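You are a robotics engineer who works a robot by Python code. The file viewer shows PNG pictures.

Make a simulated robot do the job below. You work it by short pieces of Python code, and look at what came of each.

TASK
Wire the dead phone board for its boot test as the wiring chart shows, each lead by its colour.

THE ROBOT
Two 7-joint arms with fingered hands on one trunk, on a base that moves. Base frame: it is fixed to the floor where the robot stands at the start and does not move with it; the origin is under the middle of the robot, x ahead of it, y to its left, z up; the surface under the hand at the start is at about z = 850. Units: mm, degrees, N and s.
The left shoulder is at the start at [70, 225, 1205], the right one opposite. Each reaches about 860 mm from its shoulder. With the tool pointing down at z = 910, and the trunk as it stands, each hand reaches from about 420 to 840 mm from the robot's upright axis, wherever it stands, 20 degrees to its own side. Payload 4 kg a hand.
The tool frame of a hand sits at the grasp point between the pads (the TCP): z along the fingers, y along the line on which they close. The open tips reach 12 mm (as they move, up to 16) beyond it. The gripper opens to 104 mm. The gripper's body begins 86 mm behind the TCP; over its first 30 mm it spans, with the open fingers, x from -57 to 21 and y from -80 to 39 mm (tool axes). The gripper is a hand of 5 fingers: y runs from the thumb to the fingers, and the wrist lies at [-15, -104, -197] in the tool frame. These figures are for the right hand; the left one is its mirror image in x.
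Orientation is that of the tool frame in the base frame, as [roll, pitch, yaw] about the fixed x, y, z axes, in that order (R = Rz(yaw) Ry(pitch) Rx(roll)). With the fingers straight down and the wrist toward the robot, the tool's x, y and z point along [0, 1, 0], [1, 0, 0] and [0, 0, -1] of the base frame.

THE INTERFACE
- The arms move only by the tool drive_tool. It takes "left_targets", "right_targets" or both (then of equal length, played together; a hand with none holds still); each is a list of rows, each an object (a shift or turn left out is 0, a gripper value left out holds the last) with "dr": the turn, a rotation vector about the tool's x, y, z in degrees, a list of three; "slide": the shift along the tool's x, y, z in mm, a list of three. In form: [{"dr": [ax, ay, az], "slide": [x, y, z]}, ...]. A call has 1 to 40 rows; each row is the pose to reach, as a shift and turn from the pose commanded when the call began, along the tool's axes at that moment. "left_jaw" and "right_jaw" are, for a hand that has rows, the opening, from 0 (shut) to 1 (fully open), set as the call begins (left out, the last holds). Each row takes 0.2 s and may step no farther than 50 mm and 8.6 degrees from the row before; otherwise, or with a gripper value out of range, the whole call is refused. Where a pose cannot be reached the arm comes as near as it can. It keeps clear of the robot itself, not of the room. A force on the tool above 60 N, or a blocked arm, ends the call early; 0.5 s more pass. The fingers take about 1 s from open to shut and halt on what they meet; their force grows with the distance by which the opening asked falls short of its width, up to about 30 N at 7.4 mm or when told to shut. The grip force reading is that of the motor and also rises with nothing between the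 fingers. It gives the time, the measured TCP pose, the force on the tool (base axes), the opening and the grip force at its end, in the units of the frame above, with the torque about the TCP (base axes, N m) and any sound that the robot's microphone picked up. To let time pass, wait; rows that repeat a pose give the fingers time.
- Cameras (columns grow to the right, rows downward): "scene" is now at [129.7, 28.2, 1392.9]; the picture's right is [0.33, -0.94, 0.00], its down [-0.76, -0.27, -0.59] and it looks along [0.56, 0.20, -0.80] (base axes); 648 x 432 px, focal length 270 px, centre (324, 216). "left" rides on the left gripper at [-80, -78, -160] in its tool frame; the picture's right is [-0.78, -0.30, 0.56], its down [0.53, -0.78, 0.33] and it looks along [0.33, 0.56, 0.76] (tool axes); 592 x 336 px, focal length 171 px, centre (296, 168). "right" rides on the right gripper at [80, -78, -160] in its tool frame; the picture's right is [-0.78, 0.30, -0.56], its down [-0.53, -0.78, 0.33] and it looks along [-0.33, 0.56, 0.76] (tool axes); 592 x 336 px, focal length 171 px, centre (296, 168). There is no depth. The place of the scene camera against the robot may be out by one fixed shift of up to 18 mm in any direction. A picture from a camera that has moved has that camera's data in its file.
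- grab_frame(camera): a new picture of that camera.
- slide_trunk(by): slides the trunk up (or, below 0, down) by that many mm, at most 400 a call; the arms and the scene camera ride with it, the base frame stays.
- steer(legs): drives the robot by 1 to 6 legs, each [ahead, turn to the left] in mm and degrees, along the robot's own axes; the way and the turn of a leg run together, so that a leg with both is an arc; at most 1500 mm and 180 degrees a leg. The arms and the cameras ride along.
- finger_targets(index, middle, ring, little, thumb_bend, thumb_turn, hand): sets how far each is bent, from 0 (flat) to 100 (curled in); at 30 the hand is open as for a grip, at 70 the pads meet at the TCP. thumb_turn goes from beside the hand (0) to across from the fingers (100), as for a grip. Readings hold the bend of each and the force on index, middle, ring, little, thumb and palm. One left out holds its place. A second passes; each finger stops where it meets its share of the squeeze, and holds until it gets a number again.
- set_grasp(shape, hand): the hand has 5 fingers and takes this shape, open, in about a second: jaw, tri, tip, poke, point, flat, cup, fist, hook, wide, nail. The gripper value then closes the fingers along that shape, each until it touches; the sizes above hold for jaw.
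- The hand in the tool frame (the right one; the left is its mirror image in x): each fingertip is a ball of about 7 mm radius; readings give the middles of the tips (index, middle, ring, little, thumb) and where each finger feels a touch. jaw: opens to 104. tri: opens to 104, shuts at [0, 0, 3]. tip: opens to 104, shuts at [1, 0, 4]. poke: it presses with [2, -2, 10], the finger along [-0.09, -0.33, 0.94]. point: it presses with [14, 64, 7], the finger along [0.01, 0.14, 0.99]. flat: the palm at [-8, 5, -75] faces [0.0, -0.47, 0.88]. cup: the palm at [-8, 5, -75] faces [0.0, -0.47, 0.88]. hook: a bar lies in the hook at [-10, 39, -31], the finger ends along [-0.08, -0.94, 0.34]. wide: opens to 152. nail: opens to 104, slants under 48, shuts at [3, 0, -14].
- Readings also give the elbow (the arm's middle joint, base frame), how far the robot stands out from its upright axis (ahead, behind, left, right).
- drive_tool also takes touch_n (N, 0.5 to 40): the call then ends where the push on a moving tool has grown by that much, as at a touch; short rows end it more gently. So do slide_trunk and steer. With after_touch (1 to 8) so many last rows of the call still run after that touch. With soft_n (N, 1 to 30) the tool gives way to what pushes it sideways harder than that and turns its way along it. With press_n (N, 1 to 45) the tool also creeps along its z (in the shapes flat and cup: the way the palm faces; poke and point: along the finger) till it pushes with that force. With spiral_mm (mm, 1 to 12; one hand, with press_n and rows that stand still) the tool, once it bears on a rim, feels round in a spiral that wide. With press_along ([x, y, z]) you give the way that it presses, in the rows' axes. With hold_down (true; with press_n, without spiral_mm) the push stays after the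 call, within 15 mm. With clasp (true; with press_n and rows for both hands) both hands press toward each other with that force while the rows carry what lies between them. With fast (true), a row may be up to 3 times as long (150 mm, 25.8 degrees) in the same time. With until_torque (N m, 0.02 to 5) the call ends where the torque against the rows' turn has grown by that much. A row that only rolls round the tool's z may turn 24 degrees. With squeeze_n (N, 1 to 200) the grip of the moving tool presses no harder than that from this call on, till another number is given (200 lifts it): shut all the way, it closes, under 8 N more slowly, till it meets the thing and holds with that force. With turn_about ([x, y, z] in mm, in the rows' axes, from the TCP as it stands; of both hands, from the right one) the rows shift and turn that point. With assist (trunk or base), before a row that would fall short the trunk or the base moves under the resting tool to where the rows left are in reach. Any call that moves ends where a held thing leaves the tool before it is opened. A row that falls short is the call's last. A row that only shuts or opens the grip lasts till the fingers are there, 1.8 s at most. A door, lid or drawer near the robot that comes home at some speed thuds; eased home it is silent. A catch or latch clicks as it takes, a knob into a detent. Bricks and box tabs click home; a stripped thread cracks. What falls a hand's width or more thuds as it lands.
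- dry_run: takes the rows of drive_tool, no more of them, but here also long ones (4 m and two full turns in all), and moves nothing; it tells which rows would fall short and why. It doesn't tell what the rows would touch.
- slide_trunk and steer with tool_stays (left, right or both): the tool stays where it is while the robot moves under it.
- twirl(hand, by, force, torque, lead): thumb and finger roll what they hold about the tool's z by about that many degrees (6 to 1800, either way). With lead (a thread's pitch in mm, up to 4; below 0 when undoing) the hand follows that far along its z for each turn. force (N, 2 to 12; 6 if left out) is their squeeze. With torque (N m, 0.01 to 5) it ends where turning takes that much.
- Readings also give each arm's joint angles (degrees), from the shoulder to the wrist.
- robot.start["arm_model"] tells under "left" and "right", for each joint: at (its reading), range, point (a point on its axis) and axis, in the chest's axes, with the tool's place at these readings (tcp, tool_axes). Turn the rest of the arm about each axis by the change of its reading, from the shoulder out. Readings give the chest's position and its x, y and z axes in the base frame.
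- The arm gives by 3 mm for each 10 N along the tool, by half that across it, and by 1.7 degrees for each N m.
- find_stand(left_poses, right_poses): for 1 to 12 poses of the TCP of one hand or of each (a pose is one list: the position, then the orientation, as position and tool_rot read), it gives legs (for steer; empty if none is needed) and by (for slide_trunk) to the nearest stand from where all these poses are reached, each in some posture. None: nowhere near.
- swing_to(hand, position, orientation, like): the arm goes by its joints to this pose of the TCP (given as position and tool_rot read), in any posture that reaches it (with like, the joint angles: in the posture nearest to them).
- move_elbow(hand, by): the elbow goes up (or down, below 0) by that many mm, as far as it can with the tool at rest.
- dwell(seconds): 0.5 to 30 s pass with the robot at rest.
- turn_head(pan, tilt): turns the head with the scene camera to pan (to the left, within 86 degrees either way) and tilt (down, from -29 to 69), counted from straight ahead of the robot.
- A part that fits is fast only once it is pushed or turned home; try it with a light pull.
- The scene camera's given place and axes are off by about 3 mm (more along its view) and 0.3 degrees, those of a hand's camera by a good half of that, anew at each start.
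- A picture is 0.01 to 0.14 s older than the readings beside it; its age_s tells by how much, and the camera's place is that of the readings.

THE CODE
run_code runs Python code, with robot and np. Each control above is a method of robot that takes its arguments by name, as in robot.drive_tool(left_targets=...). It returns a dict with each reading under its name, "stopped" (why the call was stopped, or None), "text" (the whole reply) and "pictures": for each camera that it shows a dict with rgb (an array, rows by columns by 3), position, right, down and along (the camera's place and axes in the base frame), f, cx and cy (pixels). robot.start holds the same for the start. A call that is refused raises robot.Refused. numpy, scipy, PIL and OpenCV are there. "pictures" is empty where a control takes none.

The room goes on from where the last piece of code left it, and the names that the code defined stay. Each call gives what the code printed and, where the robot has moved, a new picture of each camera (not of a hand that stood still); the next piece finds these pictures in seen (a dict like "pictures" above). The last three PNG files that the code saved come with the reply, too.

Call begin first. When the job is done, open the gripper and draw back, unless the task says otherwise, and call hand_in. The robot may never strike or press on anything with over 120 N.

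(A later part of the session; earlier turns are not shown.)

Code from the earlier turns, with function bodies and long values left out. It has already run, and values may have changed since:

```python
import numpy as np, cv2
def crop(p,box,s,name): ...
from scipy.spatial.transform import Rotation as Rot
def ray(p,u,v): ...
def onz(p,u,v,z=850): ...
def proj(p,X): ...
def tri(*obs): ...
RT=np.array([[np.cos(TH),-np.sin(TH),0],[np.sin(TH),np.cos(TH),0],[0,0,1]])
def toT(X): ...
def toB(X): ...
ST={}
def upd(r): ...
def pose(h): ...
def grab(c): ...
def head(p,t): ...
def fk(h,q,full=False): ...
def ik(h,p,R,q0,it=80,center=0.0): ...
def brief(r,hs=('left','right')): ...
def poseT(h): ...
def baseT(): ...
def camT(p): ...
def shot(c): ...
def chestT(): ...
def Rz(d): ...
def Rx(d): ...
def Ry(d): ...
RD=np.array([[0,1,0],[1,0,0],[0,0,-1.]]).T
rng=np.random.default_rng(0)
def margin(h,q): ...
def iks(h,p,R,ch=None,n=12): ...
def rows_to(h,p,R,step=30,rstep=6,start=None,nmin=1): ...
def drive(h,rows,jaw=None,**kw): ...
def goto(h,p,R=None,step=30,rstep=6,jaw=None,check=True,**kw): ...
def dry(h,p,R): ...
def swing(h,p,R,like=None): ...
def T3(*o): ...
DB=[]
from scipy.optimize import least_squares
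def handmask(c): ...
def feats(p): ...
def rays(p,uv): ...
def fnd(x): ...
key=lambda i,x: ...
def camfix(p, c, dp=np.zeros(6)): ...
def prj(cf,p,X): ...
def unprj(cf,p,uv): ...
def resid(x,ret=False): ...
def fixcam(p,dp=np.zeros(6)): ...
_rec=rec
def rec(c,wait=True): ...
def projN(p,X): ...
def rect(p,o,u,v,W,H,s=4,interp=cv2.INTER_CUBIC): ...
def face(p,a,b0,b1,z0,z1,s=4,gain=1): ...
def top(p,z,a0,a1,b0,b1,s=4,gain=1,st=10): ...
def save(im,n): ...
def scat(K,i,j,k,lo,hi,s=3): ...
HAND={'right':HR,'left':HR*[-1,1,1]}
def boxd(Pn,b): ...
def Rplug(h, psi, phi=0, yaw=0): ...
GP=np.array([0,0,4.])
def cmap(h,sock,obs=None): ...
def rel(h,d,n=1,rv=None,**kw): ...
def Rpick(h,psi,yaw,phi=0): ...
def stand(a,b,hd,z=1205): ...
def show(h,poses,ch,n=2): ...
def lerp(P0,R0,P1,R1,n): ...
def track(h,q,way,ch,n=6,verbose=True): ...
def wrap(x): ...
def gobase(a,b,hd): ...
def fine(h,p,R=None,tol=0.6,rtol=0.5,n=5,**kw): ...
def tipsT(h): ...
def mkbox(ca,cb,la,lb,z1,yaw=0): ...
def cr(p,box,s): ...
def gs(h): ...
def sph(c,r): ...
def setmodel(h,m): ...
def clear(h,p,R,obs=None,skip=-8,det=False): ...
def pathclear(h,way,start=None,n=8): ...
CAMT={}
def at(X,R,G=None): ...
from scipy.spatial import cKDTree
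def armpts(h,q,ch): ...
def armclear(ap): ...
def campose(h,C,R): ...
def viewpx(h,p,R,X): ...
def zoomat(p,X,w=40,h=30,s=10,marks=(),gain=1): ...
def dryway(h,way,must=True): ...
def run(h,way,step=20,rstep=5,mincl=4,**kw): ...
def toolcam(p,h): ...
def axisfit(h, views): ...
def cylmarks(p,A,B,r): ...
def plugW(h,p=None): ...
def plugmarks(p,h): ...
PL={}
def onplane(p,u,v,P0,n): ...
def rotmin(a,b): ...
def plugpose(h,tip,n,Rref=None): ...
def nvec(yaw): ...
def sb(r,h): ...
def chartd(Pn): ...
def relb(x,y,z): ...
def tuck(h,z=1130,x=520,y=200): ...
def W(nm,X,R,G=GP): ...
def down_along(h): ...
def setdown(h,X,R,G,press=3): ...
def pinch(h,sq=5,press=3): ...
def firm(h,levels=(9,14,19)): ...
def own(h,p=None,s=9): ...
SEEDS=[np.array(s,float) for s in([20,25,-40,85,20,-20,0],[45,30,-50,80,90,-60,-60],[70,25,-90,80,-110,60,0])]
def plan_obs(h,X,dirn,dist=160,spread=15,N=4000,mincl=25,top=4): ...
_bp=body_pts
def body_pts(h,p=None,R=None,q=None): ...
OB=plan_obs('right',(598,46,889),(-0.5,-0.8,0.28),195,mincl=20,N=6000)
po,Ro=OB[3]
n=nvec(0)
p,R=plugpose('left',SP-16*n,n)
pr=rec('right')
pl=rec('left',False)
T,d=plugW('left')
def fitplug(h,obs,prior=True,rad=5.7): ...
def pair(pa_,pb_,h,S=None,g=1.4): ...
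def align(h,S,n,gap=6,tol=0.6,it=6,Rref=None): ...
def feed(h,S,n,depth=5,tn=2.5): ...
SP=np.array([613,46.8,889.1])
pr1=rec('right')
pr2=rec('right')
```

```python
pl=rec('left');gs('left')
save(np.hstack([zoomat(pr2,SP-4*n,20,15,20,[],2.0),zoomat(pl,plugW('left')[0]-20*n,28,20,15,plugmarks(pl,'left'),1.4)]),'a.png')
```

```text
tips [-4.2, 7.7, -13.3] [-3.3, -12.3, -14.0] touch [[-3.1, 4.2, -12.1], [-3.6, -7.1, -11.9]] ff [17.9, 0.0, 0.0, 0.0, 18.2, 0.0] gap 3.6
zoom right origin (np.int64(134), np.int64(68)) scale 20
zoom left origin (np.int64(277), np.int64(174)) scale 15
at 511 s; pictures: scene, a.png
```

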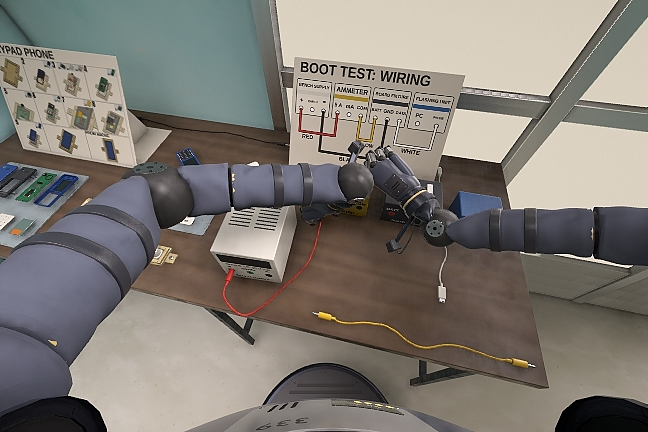

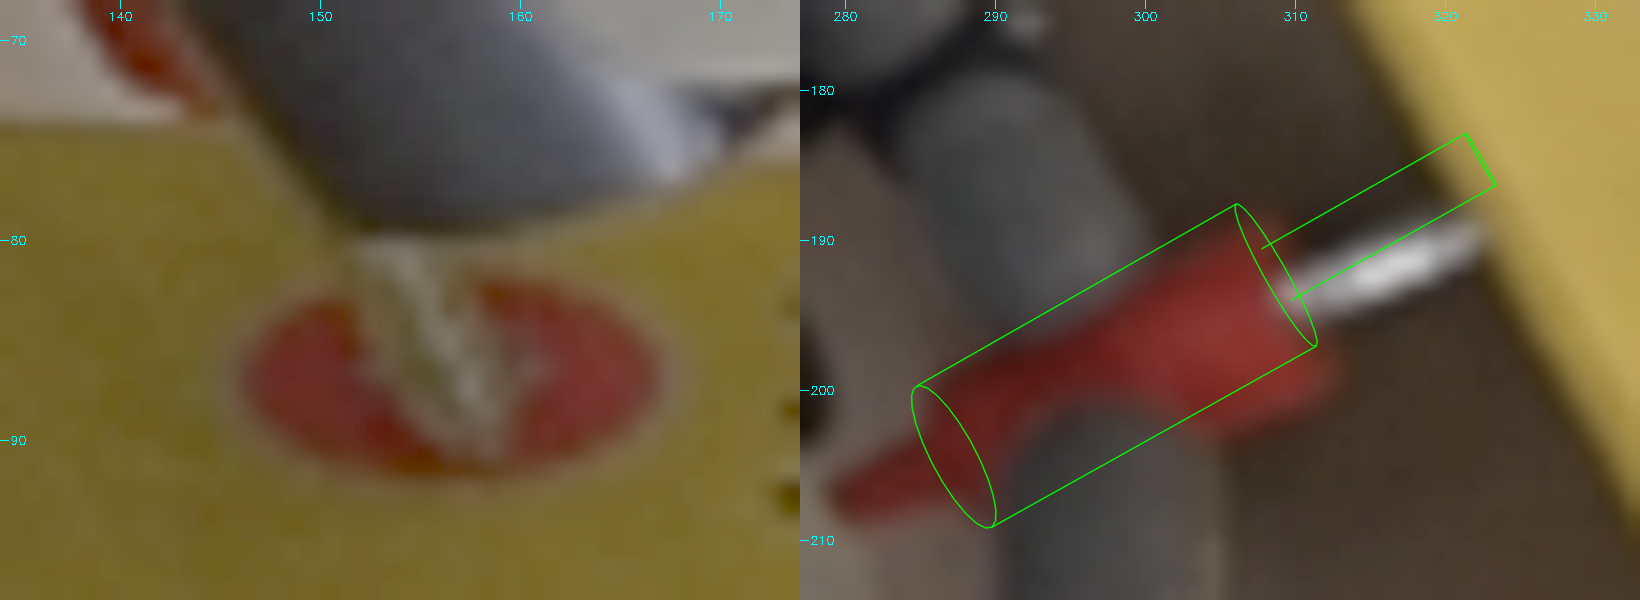

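```python
rel('left',-n*10,4)
r=drive('left',[{}]*5,jaw=0,squeeze_n=18);print(r['left_grip_force']);gs('left')
upd(robot.dwell(seconds=3));gs('left');print(ST['left_grip_force'])
pr=rec('right');pl=rec('left',False)
save(pair(pr,pl,'left',SP,1.7),'a.png')
```

```text
8.2
  tips [-3.8, 7.5, -12.8] [-4.4, -12.0, -14.6] touch [[-2.5, 4.1, -12.0], [-3.6, -7.2, -12.9]] ff [7.3, 0.1, 0.0, 0.0, 7.5, 0.1] gap 4.1
  tips [-3.8, 7.5, -12.8] [-4.4, -12.0, -14.6] touch [[-3.2, 4.2, -11.2], [-3.3, -6.9, -13.0]] ff [7.2, 0.0, 0.0, 0.1, 7.4, 0.1] gap 4.2
8.1
zoom right origin (np.int64(103), np.int64(39)) scale 10
zoom left origin (np.int64(278), np.int64(174)) scale 15
at 517 s; pictures: scene, left, a.png
```

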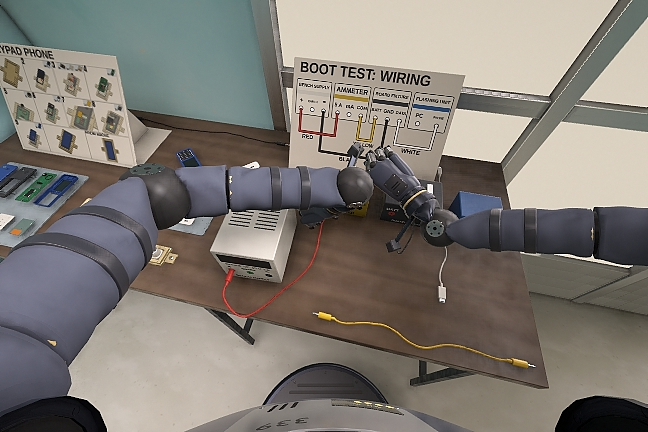

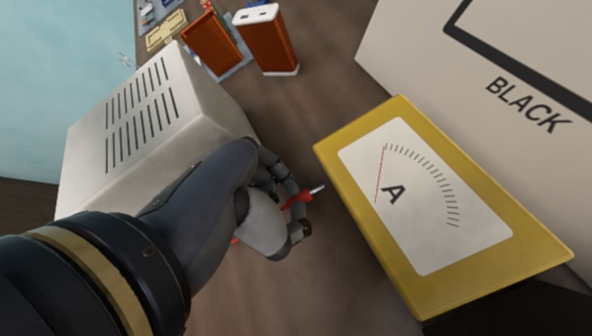

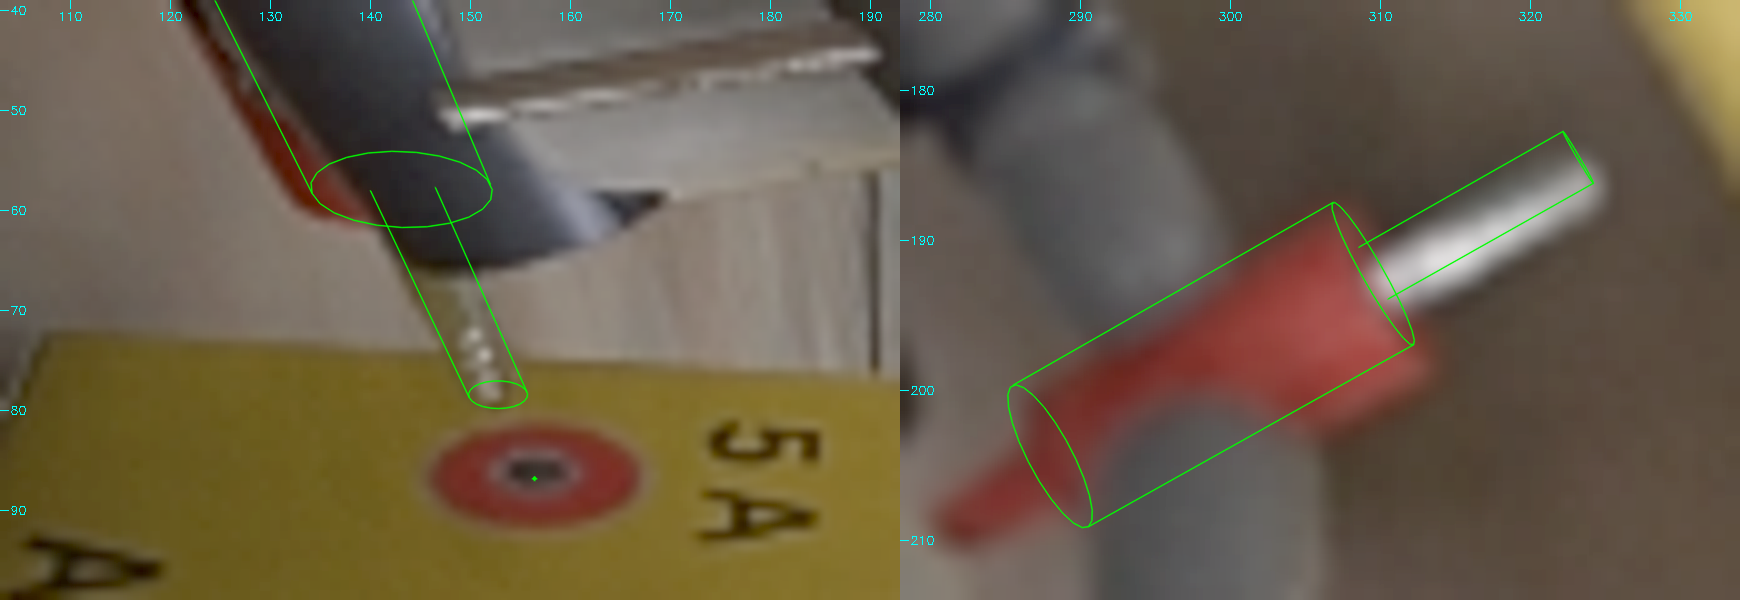

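```python
for h in('left','right'):
    A=[];B=[]
    for p in DB:
        if p['cam']!=h:continue
        t,R=p['tools'][h];w_=p['raw'];A.append(R.T@(w_['position']-t));B.append(R.T@np.array([w_['right'],w_['down'],w_['along']]).T)
    A=np.array(A);Bm=Rot.from_matrix(np.array(B));m=Bm.mean()
    with np.printoptions(precision=2):print(h,len(A),A.mean(0),A.std(0),np.degrees((m.inv()*Bm).as_rotvec()).std(0))
# repeated poses of the resting right hand
with np.printoptions(precision=2):
    for p in DB[-12:]:
        if p['cam']=='right':print(p['raw']['position'],p['tools']['right'][0],p['raw']['along']*100)
```

```text
left 29 [ -79.75  -77.44 -159.79] [0.92 1.04 0.77] [0.1  0.09 0.09]
right 35 [  80.2   -77.65 -160.77] [0.71 0.92 0.79] [0.06 0.06 0.05]
[ 503.69 -117.64  939.8 ] [679.5 -54.7 996.1] [80.72 47.86 34.56]
[ 503.69 -117.64  939.8 ] [679.5 -54.7 996.4] [80.72 47.86 34.56]
[ 503.47 -117.65  939.9 ] [679.19 -54.68 996.6 ] [80.7  47.85 34.58]
[ 503.69 -117.64  939.8 ] [679.41 -54.66 996.4 ] [80.72 47.86 34.56]
at 517 s; pictures: none, as the robot has not moved
```

```python
MOUNT={}
for h in('left','right'):
    A=[];B=[]
    for p in DB:
        if p['cam']!=h:continue
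        t,R=p['tools'][h];w_=p['raw'];A.append(R.T@(w_['position']-t));B.append(R.T@np.array([w_['right'],w_['down'],w_['along']]).T)
    MOUNT[h]=(np.array([80.*(1 if h=='right' else -1),-77.6,-160.2]),Rot.from_matrix(np.array(B)).mean().as_matrix())
def exact(h,p=None):
    w_=p['raw'] if p is not None else shot(h)
    A=Rot.from_matrix(np.array([w_['right'],w_['down'],w_['along']]).T).as_matrix();R=A@MOUNT[h][1].T;t=w_['position']-R@MOUNT[h][0]
    ST[h+'_position']=toB(t).tolist();ST[h+'_tool_rot']=Rot.from_matrix(RT@R).as_euler('xyz',degrees=True).tolist()
    return t,R
def rec(c,wait=True):
    p=fixcam(_rec(c,wait))
    for h in('left','right'):p['tools'][h]=exact(h,p if c==h else None)
    return p
_fine=fine
def fine(h,p,R=None,tol=0.4,rtol=0.4,n=4,**kw):
    for i in range(n):
        p0,R0=exact(h);RR=R0 if R is None else R
        e=np.array(p,float)-p0;rv=np.degrees(Rot.from_matrix(RR@R0.T).as_rotvec())
        if np.linalg.norm(e)<tol and np.linalg.norm(rv)<rtol:break
        m=int(max(1,np.ceil(np.linalg.norm(e)/10),np.ceil(np.linalg.norm(rv)/4)))
        r=rel(h,e,m,rv,hold=2,**kw)
        if r['stopped']:print('fine stop',r['stopped']);break
    return exact(h)[0]-p
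def align(h,S,n,gap=6,Rref=None):
    exact(h);p,R=plugpose(h,S-gap*n,n,Rref);fine(h,p,R,tol=0.35,rtol=0.3)
    T,d=plugW(h);print('aligned',T-S,d*100)
_sb=sb
def sb(r,h): exact(h);_sb(r,h)
pr=rec('right');pl=rec('left',False)
for h,p in(('left',pl),('right',pr)):
    t,R=p['tools'][h];CAMT[h]=(R.T@(p['position']-t),R.T@np.array([p['right'],p['down'],p['along']]).T)
fitplug('left',[(pl,'tip',(324.6,186.1)),(pl,'root',(310.3,193.7)),(pl,'rear',(288.2,204.6)),(pr,'tip',(152.2,79)),(pr,'edge',(121,41)),(pr,'edge',(131.5,58)),(pr,'pinedge',(143,66))])
print(plugW('left'));save(pair(pr,pl,'left',SP,1.7),'a.png')
```

```text
tip [-34.9  -1.5  -7. ] dir [-99.    0.5  13.9] psi 82.0 side 0.3 grasp-to-root 16.8 res [ 0.3 -1.2  0.5  0.4 -0.2 -0.  -0.6  0.9 -0.1  0.2  0.3 -0.7  0.8 -0.1 -1.1 -0.  -0.4 -0.3  0.3  0.3]
(array([604.3,  43.4, 890. ]), array([ 1. , -0.1,  0.1]))
zoom right origin (np.int64(102), np.int64(39)) scale 10
zoom left origin (np.int64(279), np.int64(175)) scale 15
at 518 s; pictures: scene, a.png
```

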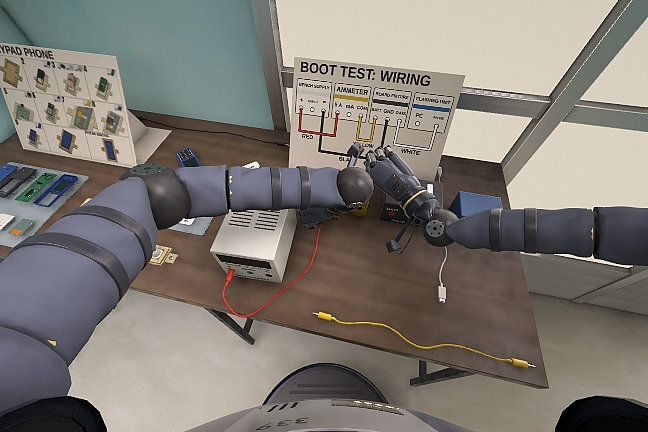

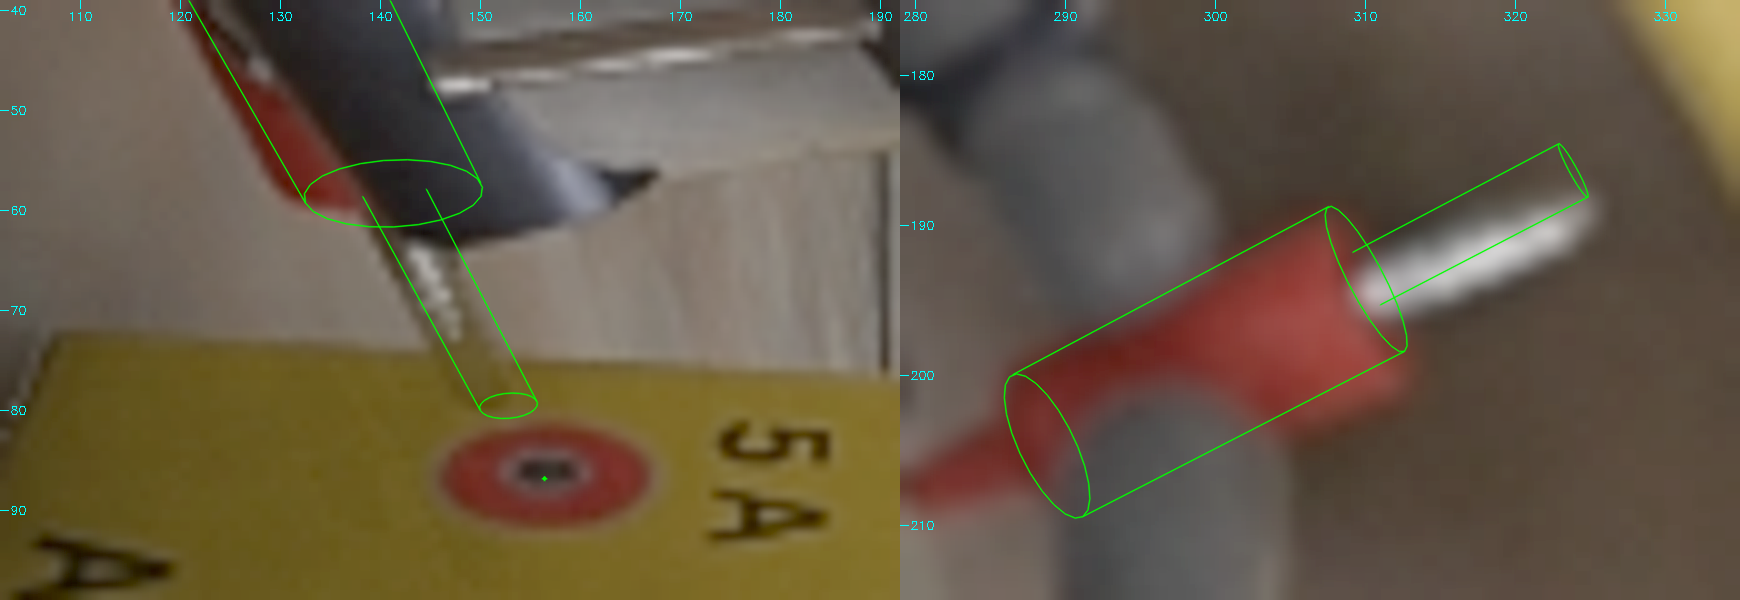

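```python
gs('left');print(ST['left_grip_force'])
r=drive('left',[{}]*2,squeeze_n=8);print(r['left_grip_force']);gs('left')
ims=[]
for i in range(4):
    upd(robot.dwell(seconds=1.5));gs('left');ims.append(cr(shot('left'),(280,175,330,215),9))
save(np.hstack(ims),'a.png')
```

```text
tips [-3.8, 7.5, -12.8] [-1.3, -11.1, -14.7] touch [[-2.8, 3.7, -11.3], [-1.8, -7.6, -11.1]] ff [7.4, 0.0, 0.1, 0.0, 7.4, 0.0] gap 3.3
7.9
3.6
  tips [-3.8, 7.5, -12.8] [-2.6, -12.2, -14.8] touch [[-2.7, 3.8, -10.5], [-3.3, -7.6, -11.8]] ff [4.5, 0.1, 0.0, 0.1, 4.8, 0.0] gap 3.7
  tips [-3.8, 7.5, -12.8] [-2.3, -12.5, -15.3] touch [[-3.5, 3.0, -10.6], [-1.8, -6.7, -11.3]] ff [4.3, 0.1, 0.0, 0.1, 4.5, 0.0] gap 3.7
  tips [-3.8, 7.5, -12.8] [-2.6, -13.6, -14.5] touch [[-2.6, 3.5, -9.9], [-2.8, -7.8, -12.3]] ff [3.7, 0.0, 0.1, 0.1, 3.5, 0.0] gap 3.7
  tips [-3.8, 7.5, -12.8] [-2.6, -13.6, -14.5] touch [[-2.3, 2.9, -9.5], [-3.1, -7.5, -12.6]] ff [3.7, 0.0, 0.0, 0.0, 3.6, 0.0] gap 3.7
  tips [-3.8, 7.5, -12.8] [-2.6, -13.6, -14.5] touch [[-2.6, 2.6, -9.8], [-2.8, -7.9, -11.2]] ff [3.8, 0.0, 0.1, 0.0, 3.5, 0.1] gap 3.7
at 524 s; pictures: scene, a.png
```

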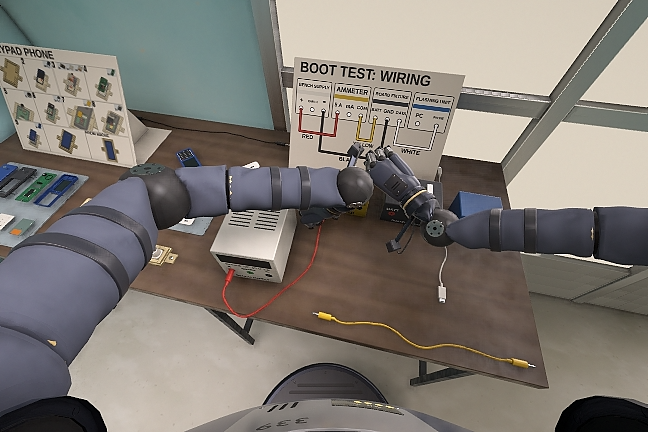

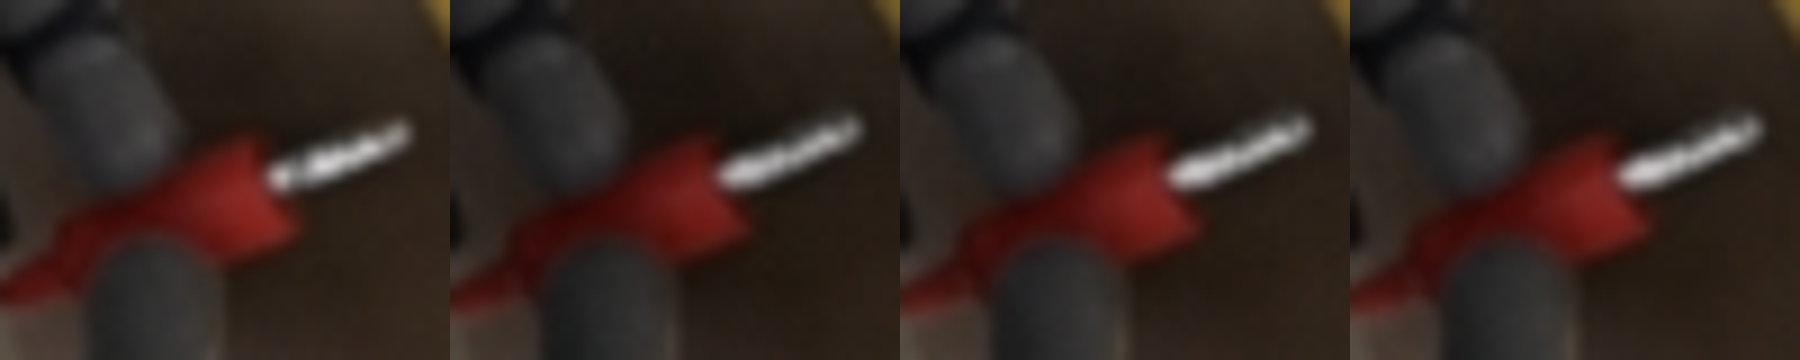

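```python
pr=rec('right');pl=rec('left',False)
save(pair(pr,pl,'left',SP,1.8),'a.png')
```

```text
zoom right origin (np.int64(102), np.int64(39)) scale 10
zoom left origin (np.int64(279), np.int64(175)) scale 15
at 525 s; pictures: scene, a.png
```

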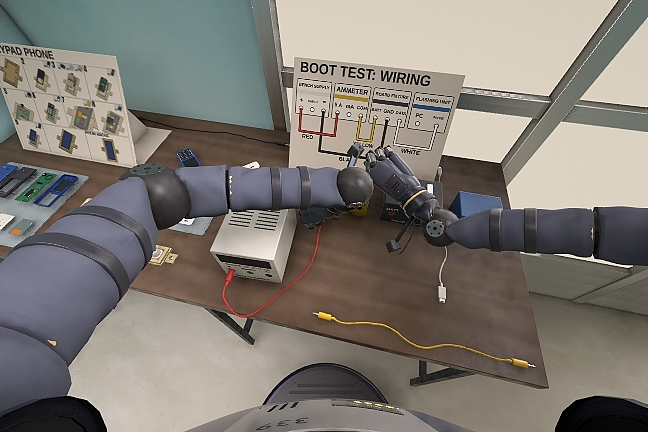

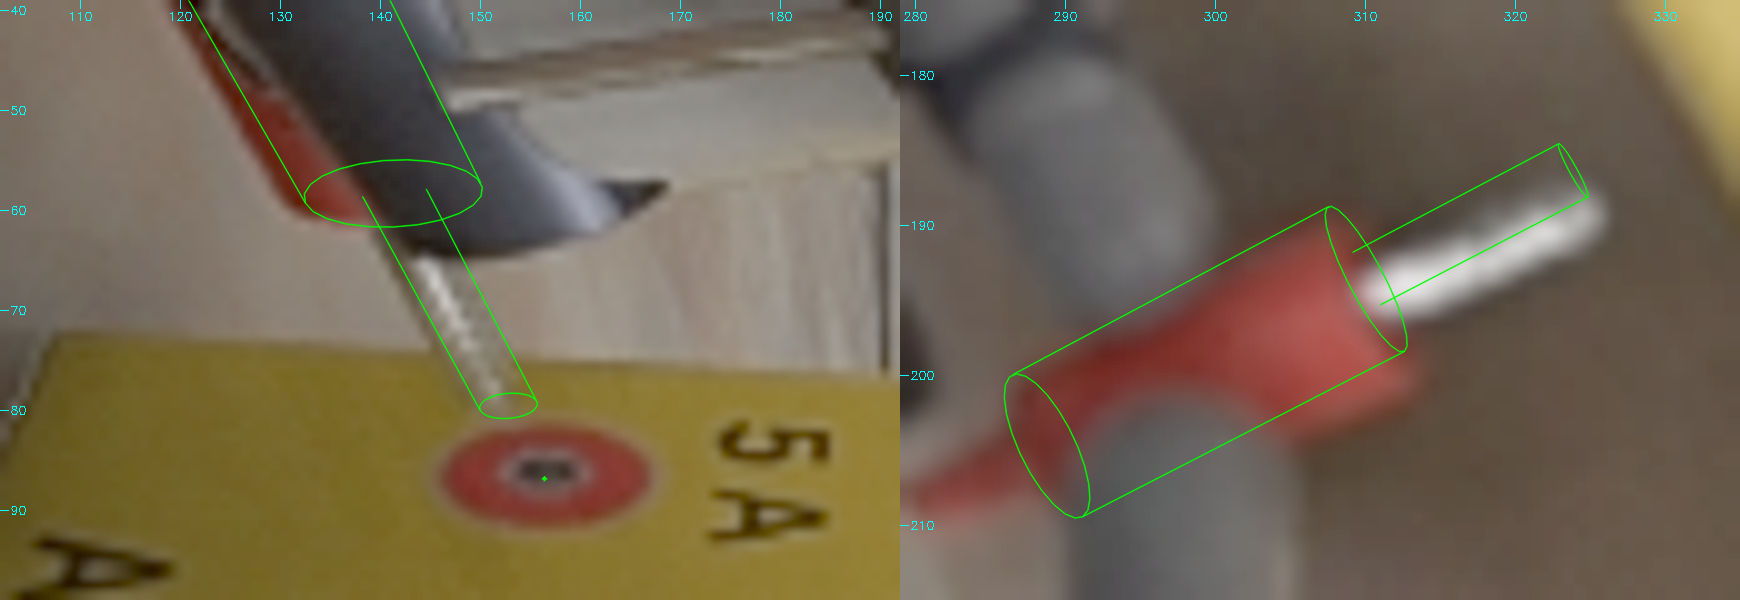

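```python
fitplug('left',[(pl,'tip',(325.8,188.7)),(pl,'root',(310.4,195.1)),(pl,'axis',(288.3,204.3)),(pr,'tip',(151.2,80.5)),(pr,'edge',(120,42.5)),(pr,'edge',(130.5,59.5)),(pr,'pinedge',(141,65)),(pr,'pinedge',(147.3,77))])
print(plugW('left')[0],plugW('left')[1]*100)
align('left',SP,n,5);print(clear('left',*poseT('left'),det=True),clear('left',poseT('left')[0]+21*n,poseT('left')[1],det=True))
pr=rec('right');pl=rec('left',False);gs('left')
save(pair(pr,pl,'left',SP,1.8),'a.png')
```

```text
tip [-34.7  -4.2  -6.7] dir [-98.9  -8.3  12.1] psi 83.0 side -4.8 grasp-to-root 15.7 res [ 0.5 -1.3  0.5  0.   0.5 -0.2 -0.4  0.7  0.6 -1.   0.9  0.2 -1.1 -0.5 -0.1  0.4 -0.8  0.1  0.4]
[604.   40.6 890.1] [ 98.4 -14.   11.1]
aligned [-4.6  1.8  0.3] [100.    0.1   0.9]
{'sup': 10.9, 'amm': 23.6} {'sup': 15.2, 'amm': 2.6}
  tips [-3.8, 7.5, -12.8] [-2.6, -13.6, -14.5] touch [[-2.7, 3.0, -9.8], [-3.4, -8.0, -12.1]] ff [3.7, 0.0, 0.1, 0.0, 3.7, 0.0] gap 3.7
zoom right origin (np.int64(105), np.int64(41)) scale 10
zoom left origin (np.int64(279), np.int64(176)) scale 15
at 529 s; pictures: scene, left, a.png
```

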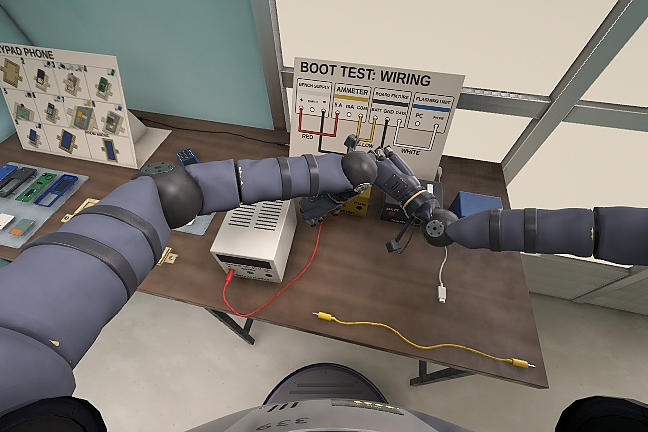

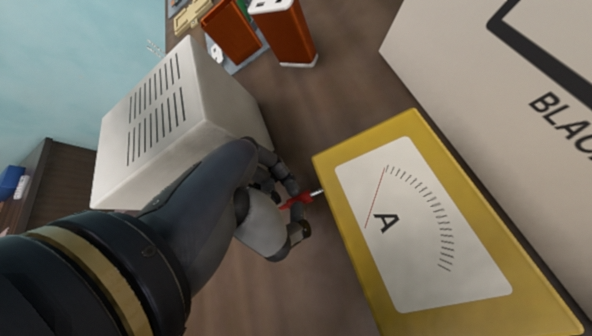

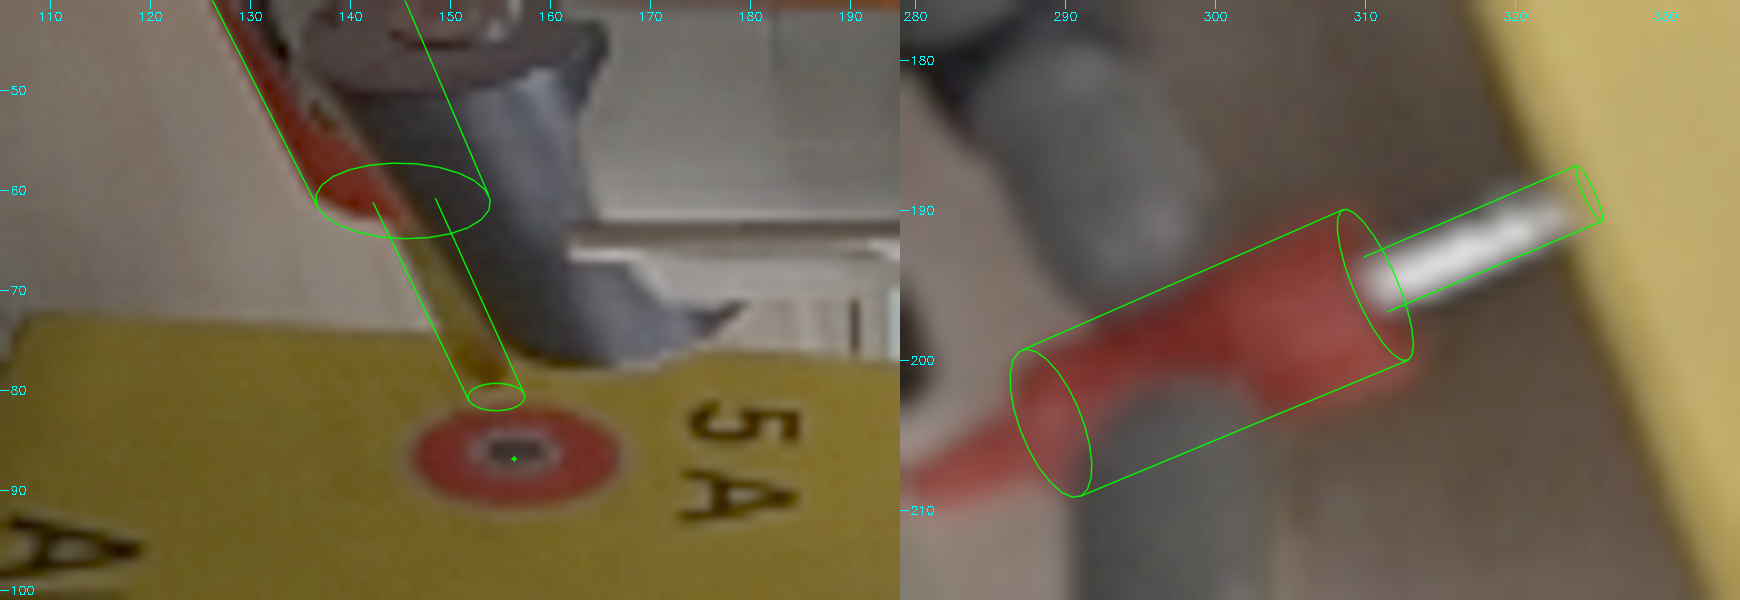

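```python
for i in range(5):
    exact('left');T,d=plugW('left');e=SP-5*n-T
    if np.linalg.norm(e[1:])<0.4:break
    r=rel('left',e*0.7,1,hold=3);a=np.array(toT(r['left_position']));t1=exact('left')[0];upd(robot.dwell(seconds=0.5));t2=exact('left')[0]
    print('cmd',e*0.7,'moved',plugW('left')[0]-T,'reading-exact',a-t1,'settle',t2-t1)
print(plugW('left')[0]-SP)
```

```text
cmd [-0.3 -1.2 -0.2] moved [ 1.  -2.4  0.9] reading-exact [-1.8  1.3 -0.3] settle [ 0.  -0.   0.1]
cmd [-0.9  0.5 -0.8] moved [-2.2  0.9  0.1] reading-exact [ 0.1  0.9 -0.6] settle [ 0.   0.1 -0. ]
cmd [ 0.6 -0.1 -0.9] moved [ 0.6  1.8 -1.7] reading-exact [ 0.1 -1.2 -0.8] settle [ 0.3 -0.1 -0.2]
cmd [ 0.1 -1.4  0.3] moved [-0.3 -2.4 -0.2] reading-exact [-0.1 -0.6  0.6] settle [-0.  -0.1 -0. ]
cmd [0.3 0.3 0.4] moved [0.  0.1 0. ] reading-exact [-0.1 -0.6  0.6] settle [0. 0. 0.]
[-5.5 -0.3 -0.6]
at 536 s; pictures: scene
```

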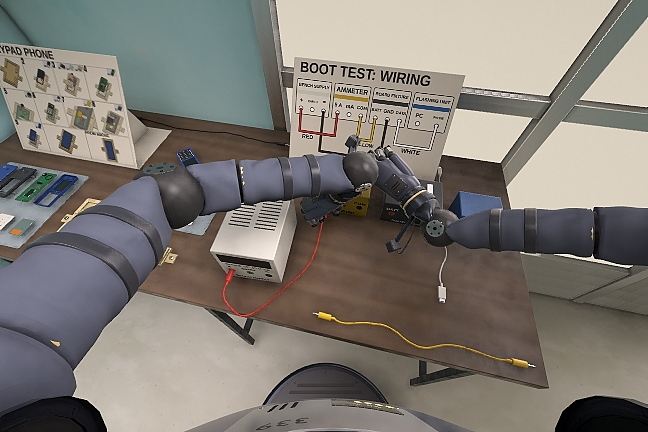

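```python
ref=rec('right');t0,R0=exact('left');Xh=t0+R0@[0,-35,-22]
u0=projN(ref,Xh)[0];c=np.round(u0).astype(int)
def patch(p):return cv2.cvtColor(p['rgb'],cv2.COLOR_RGB2GRAY).astype(np.float32)
tpl=patch(ref)[max(0,c[1]-22):c[1]+12,c[0]-15:c[0]+30];org=np.array([c[0]-15,max(0,c[1]-22)],np.float32)
cum=np.zeros(3);rows=[]
for d in[(0,0,1),(0,0,1),(0,0,-1),(0,0,-1),(0,0,-1),(-1,0,0),(0,1,0),(0,-1,0),(1,0,1)]:
    r=rel('left',d,1,hold=3);cum+=d;rd=toT(r['left_position']);te=exact('left')[0];q=shot('right')
    Wm=np.array([[1,0,org[0]],[0,1,org[1]]],np.float32)
    cv2.findTransformECC(tpl,patch(q),Wm,cv2.MOTION_TRANSLATION,(3,100,1e-5),None,3)
    f=lambda x:projN(ref,Xh+x)[0]-u0
    rows.append(np.r_[Wm[:,2]-org,f(cum),f(rd-t0),f(te-t0)])
A=np.array(rows)
with np.printoptions(precision=2):
    print(A);print([ (A[:,k:k+2]-A[:,:2]).std(0) for k in(2,4,6)])
```

```text
[[ 3.74 -0.55  1.92  0.16  4.91  0.57  6.03  0.02]
 [ 4.48 -1.2   3.83  0.31  4.11 -0.99  5.55  0.63]
 [ 2.51 -2.29  1.92  0.16  4.79 -0.08  4.53 -1.75]
 [ 1.86 -0.75  0.    0.    3.19 -0.43  4.22  0.01]
 [-0.36 -0.59 -1.93 -0.16  1.72  1.97  0.91  2.77]
 [-0.45 -0.67 -2.65 -1.85  1.97  1.72  1.16  2.53]
 [-2.04 -2.   -2.46 -2.68  0.74  1.85 -0.58 -2.09]
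 [-2.19 -0.54 -2.65 -1.85 -1.41  0.67 -0.03  1.86]
 [-0.62 -0.09  0.    0.    0.51  3.04  1.45  3.42]]
[array([0.86, 1.17]), array([0.93, 1.18]), array([0.44, 1.31])]
at 544 s; pictures: scene
```

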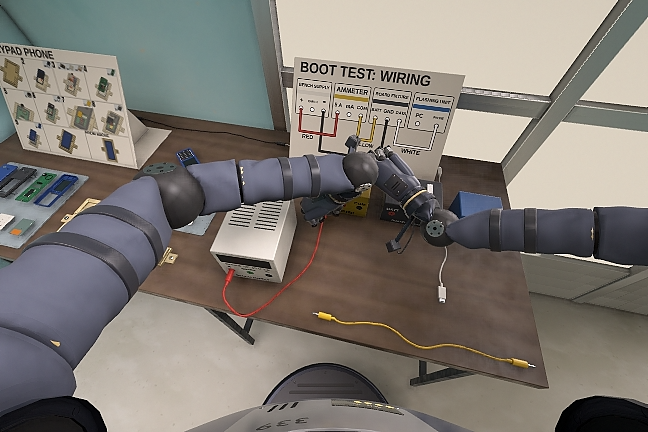

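```python
def align(h,S,n,gap=5,Rref=None,tol=0.6):
    exact(h);p,R=plugpose(h,S-gap*n,n,Rref)
    for i in range(7):
        t,R0=exact(h);T,d=plugW(h);e=S-gap*n-T;lat=e-(e@n)*n;rv=np.degrees(Rot.from_matrix(R@R0.T).as_rotvec())
        if np.linalg.norm(lat)<tol and abs(e@n)<1.5 and np.linalg.norm(rv)<0.8:break
        if np.linalg.norm(rv)<0.8:rel(h,e*(0.6 if np.linalg.norm(e)<3 else 1),int(1+np.linalg.norm(e)/8),hold=2)
        else:rel(h,p-t,int(1+max(np.linalg.norm(p-t)/8,np.linalg.norm(rv)/3)),rv,hold=2)
    exact(h);T,d=plugW(h);print('aligned',T-S,d*100,i)
align('left',SP,n)
feed('left',SP,n,6,2.0);gs('left')
pr=rec('right');pl=rec('left',False)
save(pair(pr,pl,'left',SP,1.8),'a.png')
```

```text
aligned [-4.5  0.4 -0.3] [100.    0.1   0.8] 6
t=551 stopped in row 11 (left hand): the force on the tool changed by as much as was asked; the commanded pose now lies on the row's line, as far along as the tool got 
  tip [618.   45.  889.4] F [-1.8  0.7 -0.9] mean  ff [4.6, 0.0, 0.0, 0.0, 4.7, 0.0] []
  depth 5.0 [ 5.  -1.8  0.3]
  tips [-3.8, 7.5, -12.8] [-2.6, -13.6, -14.5] touch [[-2.3, 2.6, -9.2], [-2.4, -7.5, -10.9]] ff [4.6, 0.0, 0.0, 0.0, 4.7, 0.0] gap 4.0
zoom right origin (np.int64(110), np.int64(55)) scale 10
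zoom left origin (np.int64(279), np.int64(176)) scale 15
at 552 s; pictures: scene, left, a.png
```

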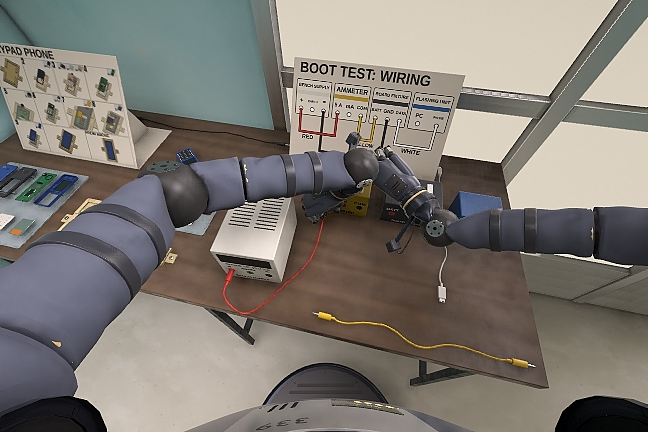

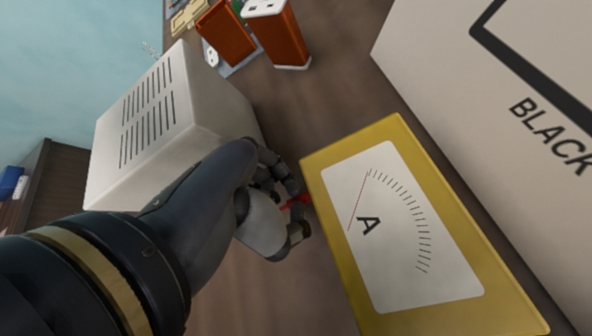

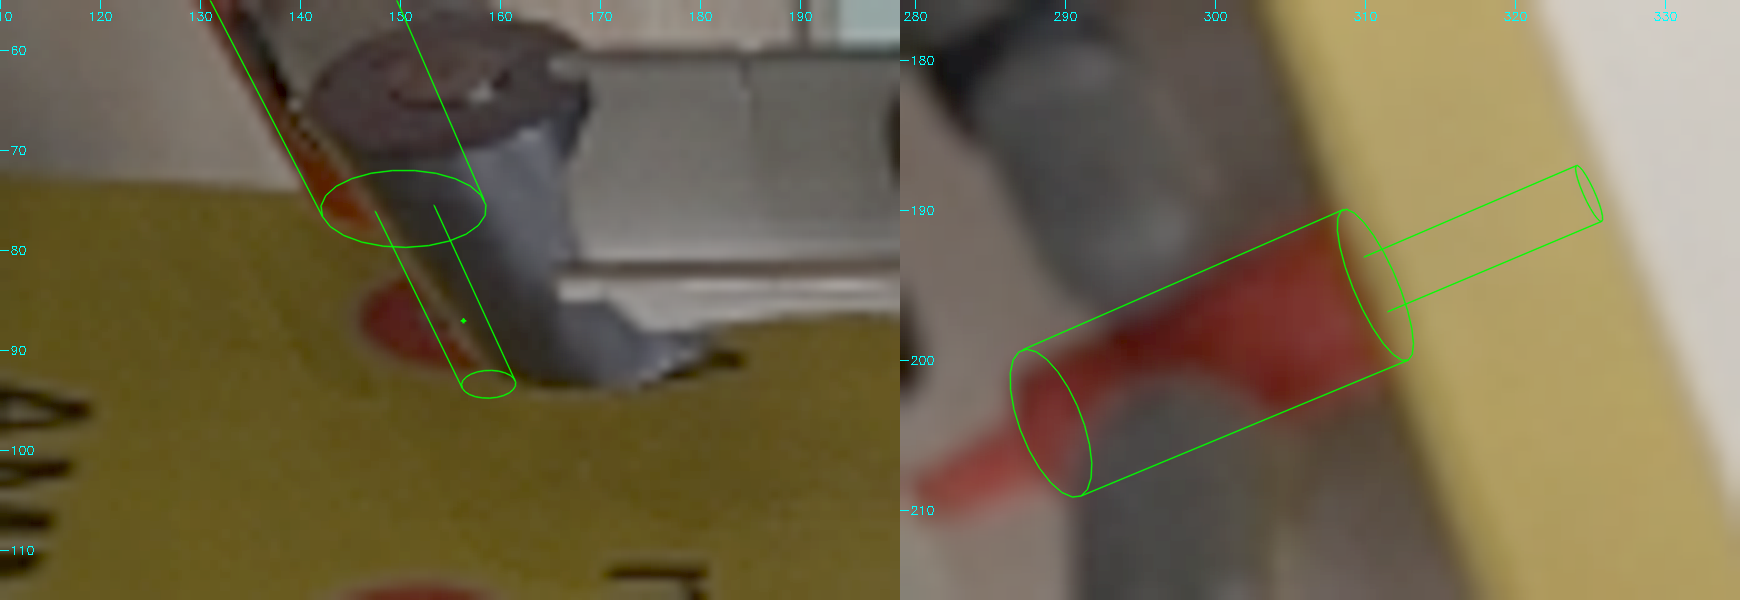

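```python
def plan_back(h,X,N=1500,top=4,extra=((0,0,0),(14,0,0)),rng_=None,q0=None):
    # closed fingertips (tool GP) at X, just behind a box
    o='right' if h=='left' else 'left';s=1 if h=='right' else -1
    oh,oa=_bp(o);T=cKDTree(np.vstack([oh+e for e in extra]));Ta=cKDTree(oa);Hs=HAND[h];HAND[h]=Hs[::5];out=[];ch=chestT()
    for i in range(N):
        yaw=rng.uniform(30,110);ro=rng.uniform(-15,45);ti=rng.uniform(-5,25)
        R=Ry(ti)@Rz(s*yaw)@Ry(-ro)@RD;p=at(X,R,GP)
        Pn=HAND[h][HAND[h][:,2]<-16]@R.T+p
        c=clear(h,p,R,skip=-16);c2=min(T.query(Pn)[0].min(),Ta.query(Pn)[0].min()-55)
        out.append((min(c*4,c2,40),c,c2,yaw,ro,ti,p,R))
    HAND[h]=Hs;out.sort(key=lambda x:-x[0]);res=[]
    for sc_,c,c2,yaw,ro,ti,p,R in out[:120]:
        for sd in [np.array(ST[h+'_joint angles'])]+SEEDS:
            q,e=ik(h,ch[1].T@(p-ch[0]),ch[1].T@R,sd,center=5)
            if e<1 and margin(h,q)>=8:break
        else:continue
        ap=armpts(h,q,ch)
        if min(T.query(ap)[0].min()-55,Ta.query(ap)[0].min()-110)<20 or armclear(ap)<15:continue
        res.append((p,R,q));print(np.round(p),'yaw,roll,tilt',round(yaw),round(ro),round(ti),'cl',round(c,1),round(c2),round(armclear(ap)),np.round(q))
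        if len(res)>=top:break
    return res
BK=plan_back('right',(703,38,912))
```

```text
[704.  37. 916.] yaw,roll,tilt 101 14 5 cl 7.3 52 27 [ 71.   4. -79.  15. -50.  73.  89.]
[703.  37. 916.] yaw,roll,tilt 104 21 0 cl 7.3 51 25 [ 67.   8. -71.  23. -52.  71.  83.]
[704.  38. 916.] yaw,roll,tilt 92 -1 8 cl 7.3 29 51 [  78.    3. -104.   23.  -43.   65.  109.]
[703.  37. 916.] yaw,roll,tilt 106 21 -3 cl 6.9 50 26 [ 67.   9. -72.  24. -52.  71.  81.]
at 552 s; pictures: none, as the robot has not moved
```

```python
oh,oa=_bp('left');T=cKDTree(np.vstack([oh,oh+[14,0,0]]))
for yaw,ro,ti,X in[(85,20,5,(703,38,912)),(75,25,10,(703,38,914)),(70,25,12,(703,35,916)),(80,25,5,(702,35,916)),(85,28,3,(702,35,916))]:
    R=Ry(ti)@Rz(yaw)@Ry(-ro)@RD;p=at(X,R,GP);Pn=HAND['right']@R.T+p
    print(yaw,ro,ti,clear('right',p,R,skip=-16,det=True),round(T.query(Pn)[0].min()))
    track('right',np.array(ST['right_joint angles']),[('out',np.array([680,-120,1020.]),poseT('right')[1]),('ab',p+[0,-50,50],R),('in',p,R)],chestT())
```

```text
85 20 5 {'amm': -2.0, 'face': 20.7} 40
   out [ 27  55 -56 108 -86 -21  89] m 36 e 0.0 elb [ 335. -512. 1099.]
   ab [  81   31 -105   61  -25   41  102] m 34 e 0.0 elb [ 493. -366. 1223.]
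   in [ 66  21 -82  50 -49  46 108] m 44 e 0.0 elb [ 482. -315. 1149.]
75 25 10 {'amm': -6.5, 'face': 19.1} 26
   out [ 27  55 -56 108 -86 -21  89] m 36 e 0.0 elb [ 335. -512. 1099.]
   ab [  85   33 -115   69   -8   30   99] m 30 e 0.0 elb [ 491. -379. 1243.]
   in [ 69  26 -93  58 -36  32 112] m 39 e 0.0 elb [ 484. -339. 1164.]
70 25 12 {'amm': -7.6, 'face': 19.8} 14
   out [ 27  55 -56 108 -86 -21  89] m 36 e 0.0 elb [ 335. -512. 1099.]
   ab [  91   33 -124   72    5   24   96] m 23 e 0.0 elb [ 494. -376. 1269.]
   in [  75   27 -104   63  -26   24  114] m 29 e 0.0 elb [ 491. -344. 1190.]
80 25 5 {'amm': -6.0, 'face': 24.7} 39
   out [ 27  55 -56 108 -86 -21  89] m 36 e 0.0 elb [ 335. -512. 1099.]
   ab [  80   35 -105   68  -19   33   99] m 37 e 0.0 elb [ 485. -389. 1222.]
   in [ 66  26 -86  58 -41  36 107] m 48 e 0.0 elb [ 478. -342. 1150.]
85 28 3 {'amm': -4.1} 47
   out [ 27  55 -56 108 -86 -21  89] m 36 e 0.0 elb [ 335. -512. 1099.]
   ab [ 71  35 -90  64 -30  42  97] m 37 e 0.0 elb [ 476. -389. 1183.]
   in [ 62  24 -77  53 -42  44  98] m 47 e 0.0 elb [ 471. -334. 1131.]
at 552 s; pictures: none, as the robot has not moved
```

```python
R=Ry(6)@Rz(93)@Ry(-18)@RD;p=at((709,36,914),R,GP)
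print(clear('right',p,R,skip=-16,det=True),clear('right',p-[9,0,0],R,skip=-16,det=True))
way=[('out',np.array([670,-130,1030.]),poseT('right')[1]),('ab',p+[0,-70,70],R),('ab2',p+[0,-10,40],R),('in',p,R)]
P_,R_=poseT('right')
for nm,pp,RR in way:
    print(nm,min(round(T.query(HAND['right'][::3]@b.T+a)[0].min()) for a,b in lerp(P_,R_,pp,RR,8)));P_,R_=pp,RR
run('right',way,step=15,mincl=3);brief(ST)
r=rel('right',(-14,0,0),14,touch_n=1.5);brief(r,['right']);print(tipsT('right'));gs('right');gs('left')
```

```text
{'amm': 8.6, 'face': 14.6} {'amm': -0.4, 'face': 22.6}
out 18
ab 29
ab2 23
in 32
t=560 stop=None
 left p=[584.1  46.1 877.5] rpy=[-169.8    6.5 -174. ] F=[-1.2 -0.5 -0.2] gap=3.6 ff=[4.1, 0.0, 0.0, 0.1, 4.8, 0.1] q=[  68    3  -93   72 -127  101  -24]
 right p=[711.   36.3 919.7] rpy=[ 161.6   -5.7 -176.9] F=[ 0.   0.  -0.4] gap=3.1 ff=[0.0, 0.1, 0.1, 0.1, 0.0, 0.0] q=[ 67  13 -76  32 -51  62  99]
t=563 stop=stopped in row 12 (right hand): the force on the tool changed by as much as was asked; the commanded pose now lies on the row's line, as far along as the tool got
 right p=[700.9  36.3 917.6] rpy=[ 161.7   -5.7 -176.9] F=[ 0.2 -0.3 -0.4] gap=6.5 ff=[0.9, 0.1, 0.0, 0.1, 0.1, 0.0] q=[ 66  15 -77  38 -51  59 101]
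(array([699.1,  45.6, 916.8]), array([701.1,  26.6, 910.7]))
  tips [1.2, 8.6, 3.8] [-0.4, -11.3, 3.5] touch [[5.7, 20.0, -16.1]] ff [0.9, 0.1, 0.0, 0.1, 0.1, 0.0] gap 6.5
  tips [-3.8, 7.5, -12.8] [-3.5, -12.4, -14.0] touch [[-0.9, 2.6, -7.7], [-1.8, -7.9, -9.8]] ff [4.3, 0.0, 0.0, 0.0, 4.7, 0.1] gap 3.4
at 563 s; pictures: scene, right
```

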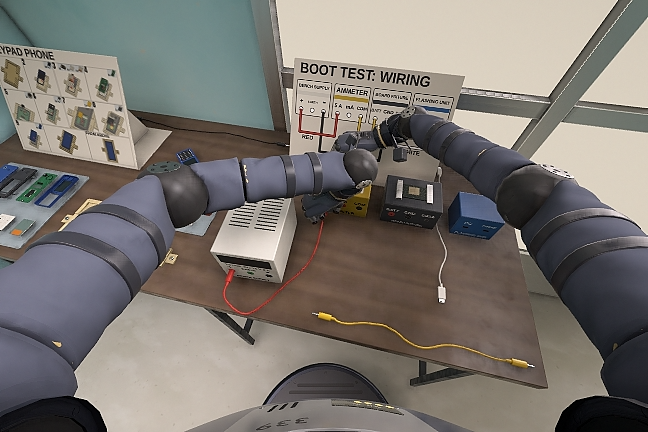

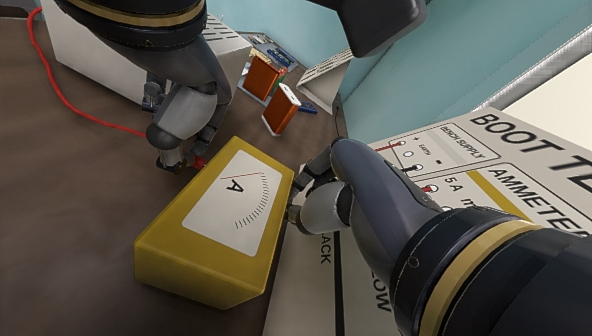

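```python
exact('left');print(plugW('left')[0]-SP)
r=rel('left',(0,0.8,-1.5),2,hold=1);sb(r,'left');gs('left')
for i in range(2):
    r=rel('left',n*2.5,3,touch_n=4,hold=2);sb(r,'left');gs('left');print('   right F',toT(r['right_wrist_force']))
pr=rec('right');pl=rec('left',False)
save(np.hstack([zoomat(pr,SP-15*n,30,25,12,plugmarks(pr,'left')[3:],1.8),zoomat(pl,SP-20*n,28,20,15,plugmarks(pl,'left')[3:],1.8)]),'a.png')
```

```text
[ 5.  -1.2  0.1]
t=564 None 
  tip [618.5  46.5 887.2] F [-0.5  0.   0.8] mean  ff [4.3, 0.0, 0.0, 0.1, 4.9, 0.0] []
  tips [-3.8, 7.5, -12.8] [-3.5, -12.4, -14.0] touch [[-1.5, 3.0, -9.8], [-2.0, -8.0, -10.0]] ff [4.3, 0.0, 0.0, 0.1, 4.9, 0.0] gap 3.6
t=565 None 
  tip [618.5  47.4 887.1] F [-2.8 -1.2  1.1] mean [-3.2 -0.7  0.6] ff [7.4, 0.0, 0.1, 0.0, 8.0, 0.1] []
  tips [-3.8, 7.5, -12.8] [-2.3, -13.4, -15.6] touch [[-0.8, 3.9, -8.9], [-3.5, -7.4, -9.7]] ff [7.4, 0.0, 0.1, 0.0, 8.0, 0.1] gap 3.7
   right F [1.2 0.7 0.5]
t=566 None 
  tip [621.3  46.8 887.4] F [-6.   0.3 -0.4] mean [-5.8 -0.6  0.5] ff [7.8, 0.0, 0.1, 0.1, 8.3, 0.0] []
  tips [-3.8, 7.5, -12.8] [-2.3, -13.4, -15.6] touch [[-0.7, 4.5, -9.1], [-1.1, -8.4, -9.7]] ff [7.8, 0.0, 0.1, 0.1, 8.3, 0.0] gap 3.7
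   right F [1.6 0.5 0.4]
zoom right origin (np.int64(172), np.int64(138)) scale 12
zoom left origin (np.int64(271), np.int64(179)) scale 15
at 567 s; pictures: scene, a.png
```

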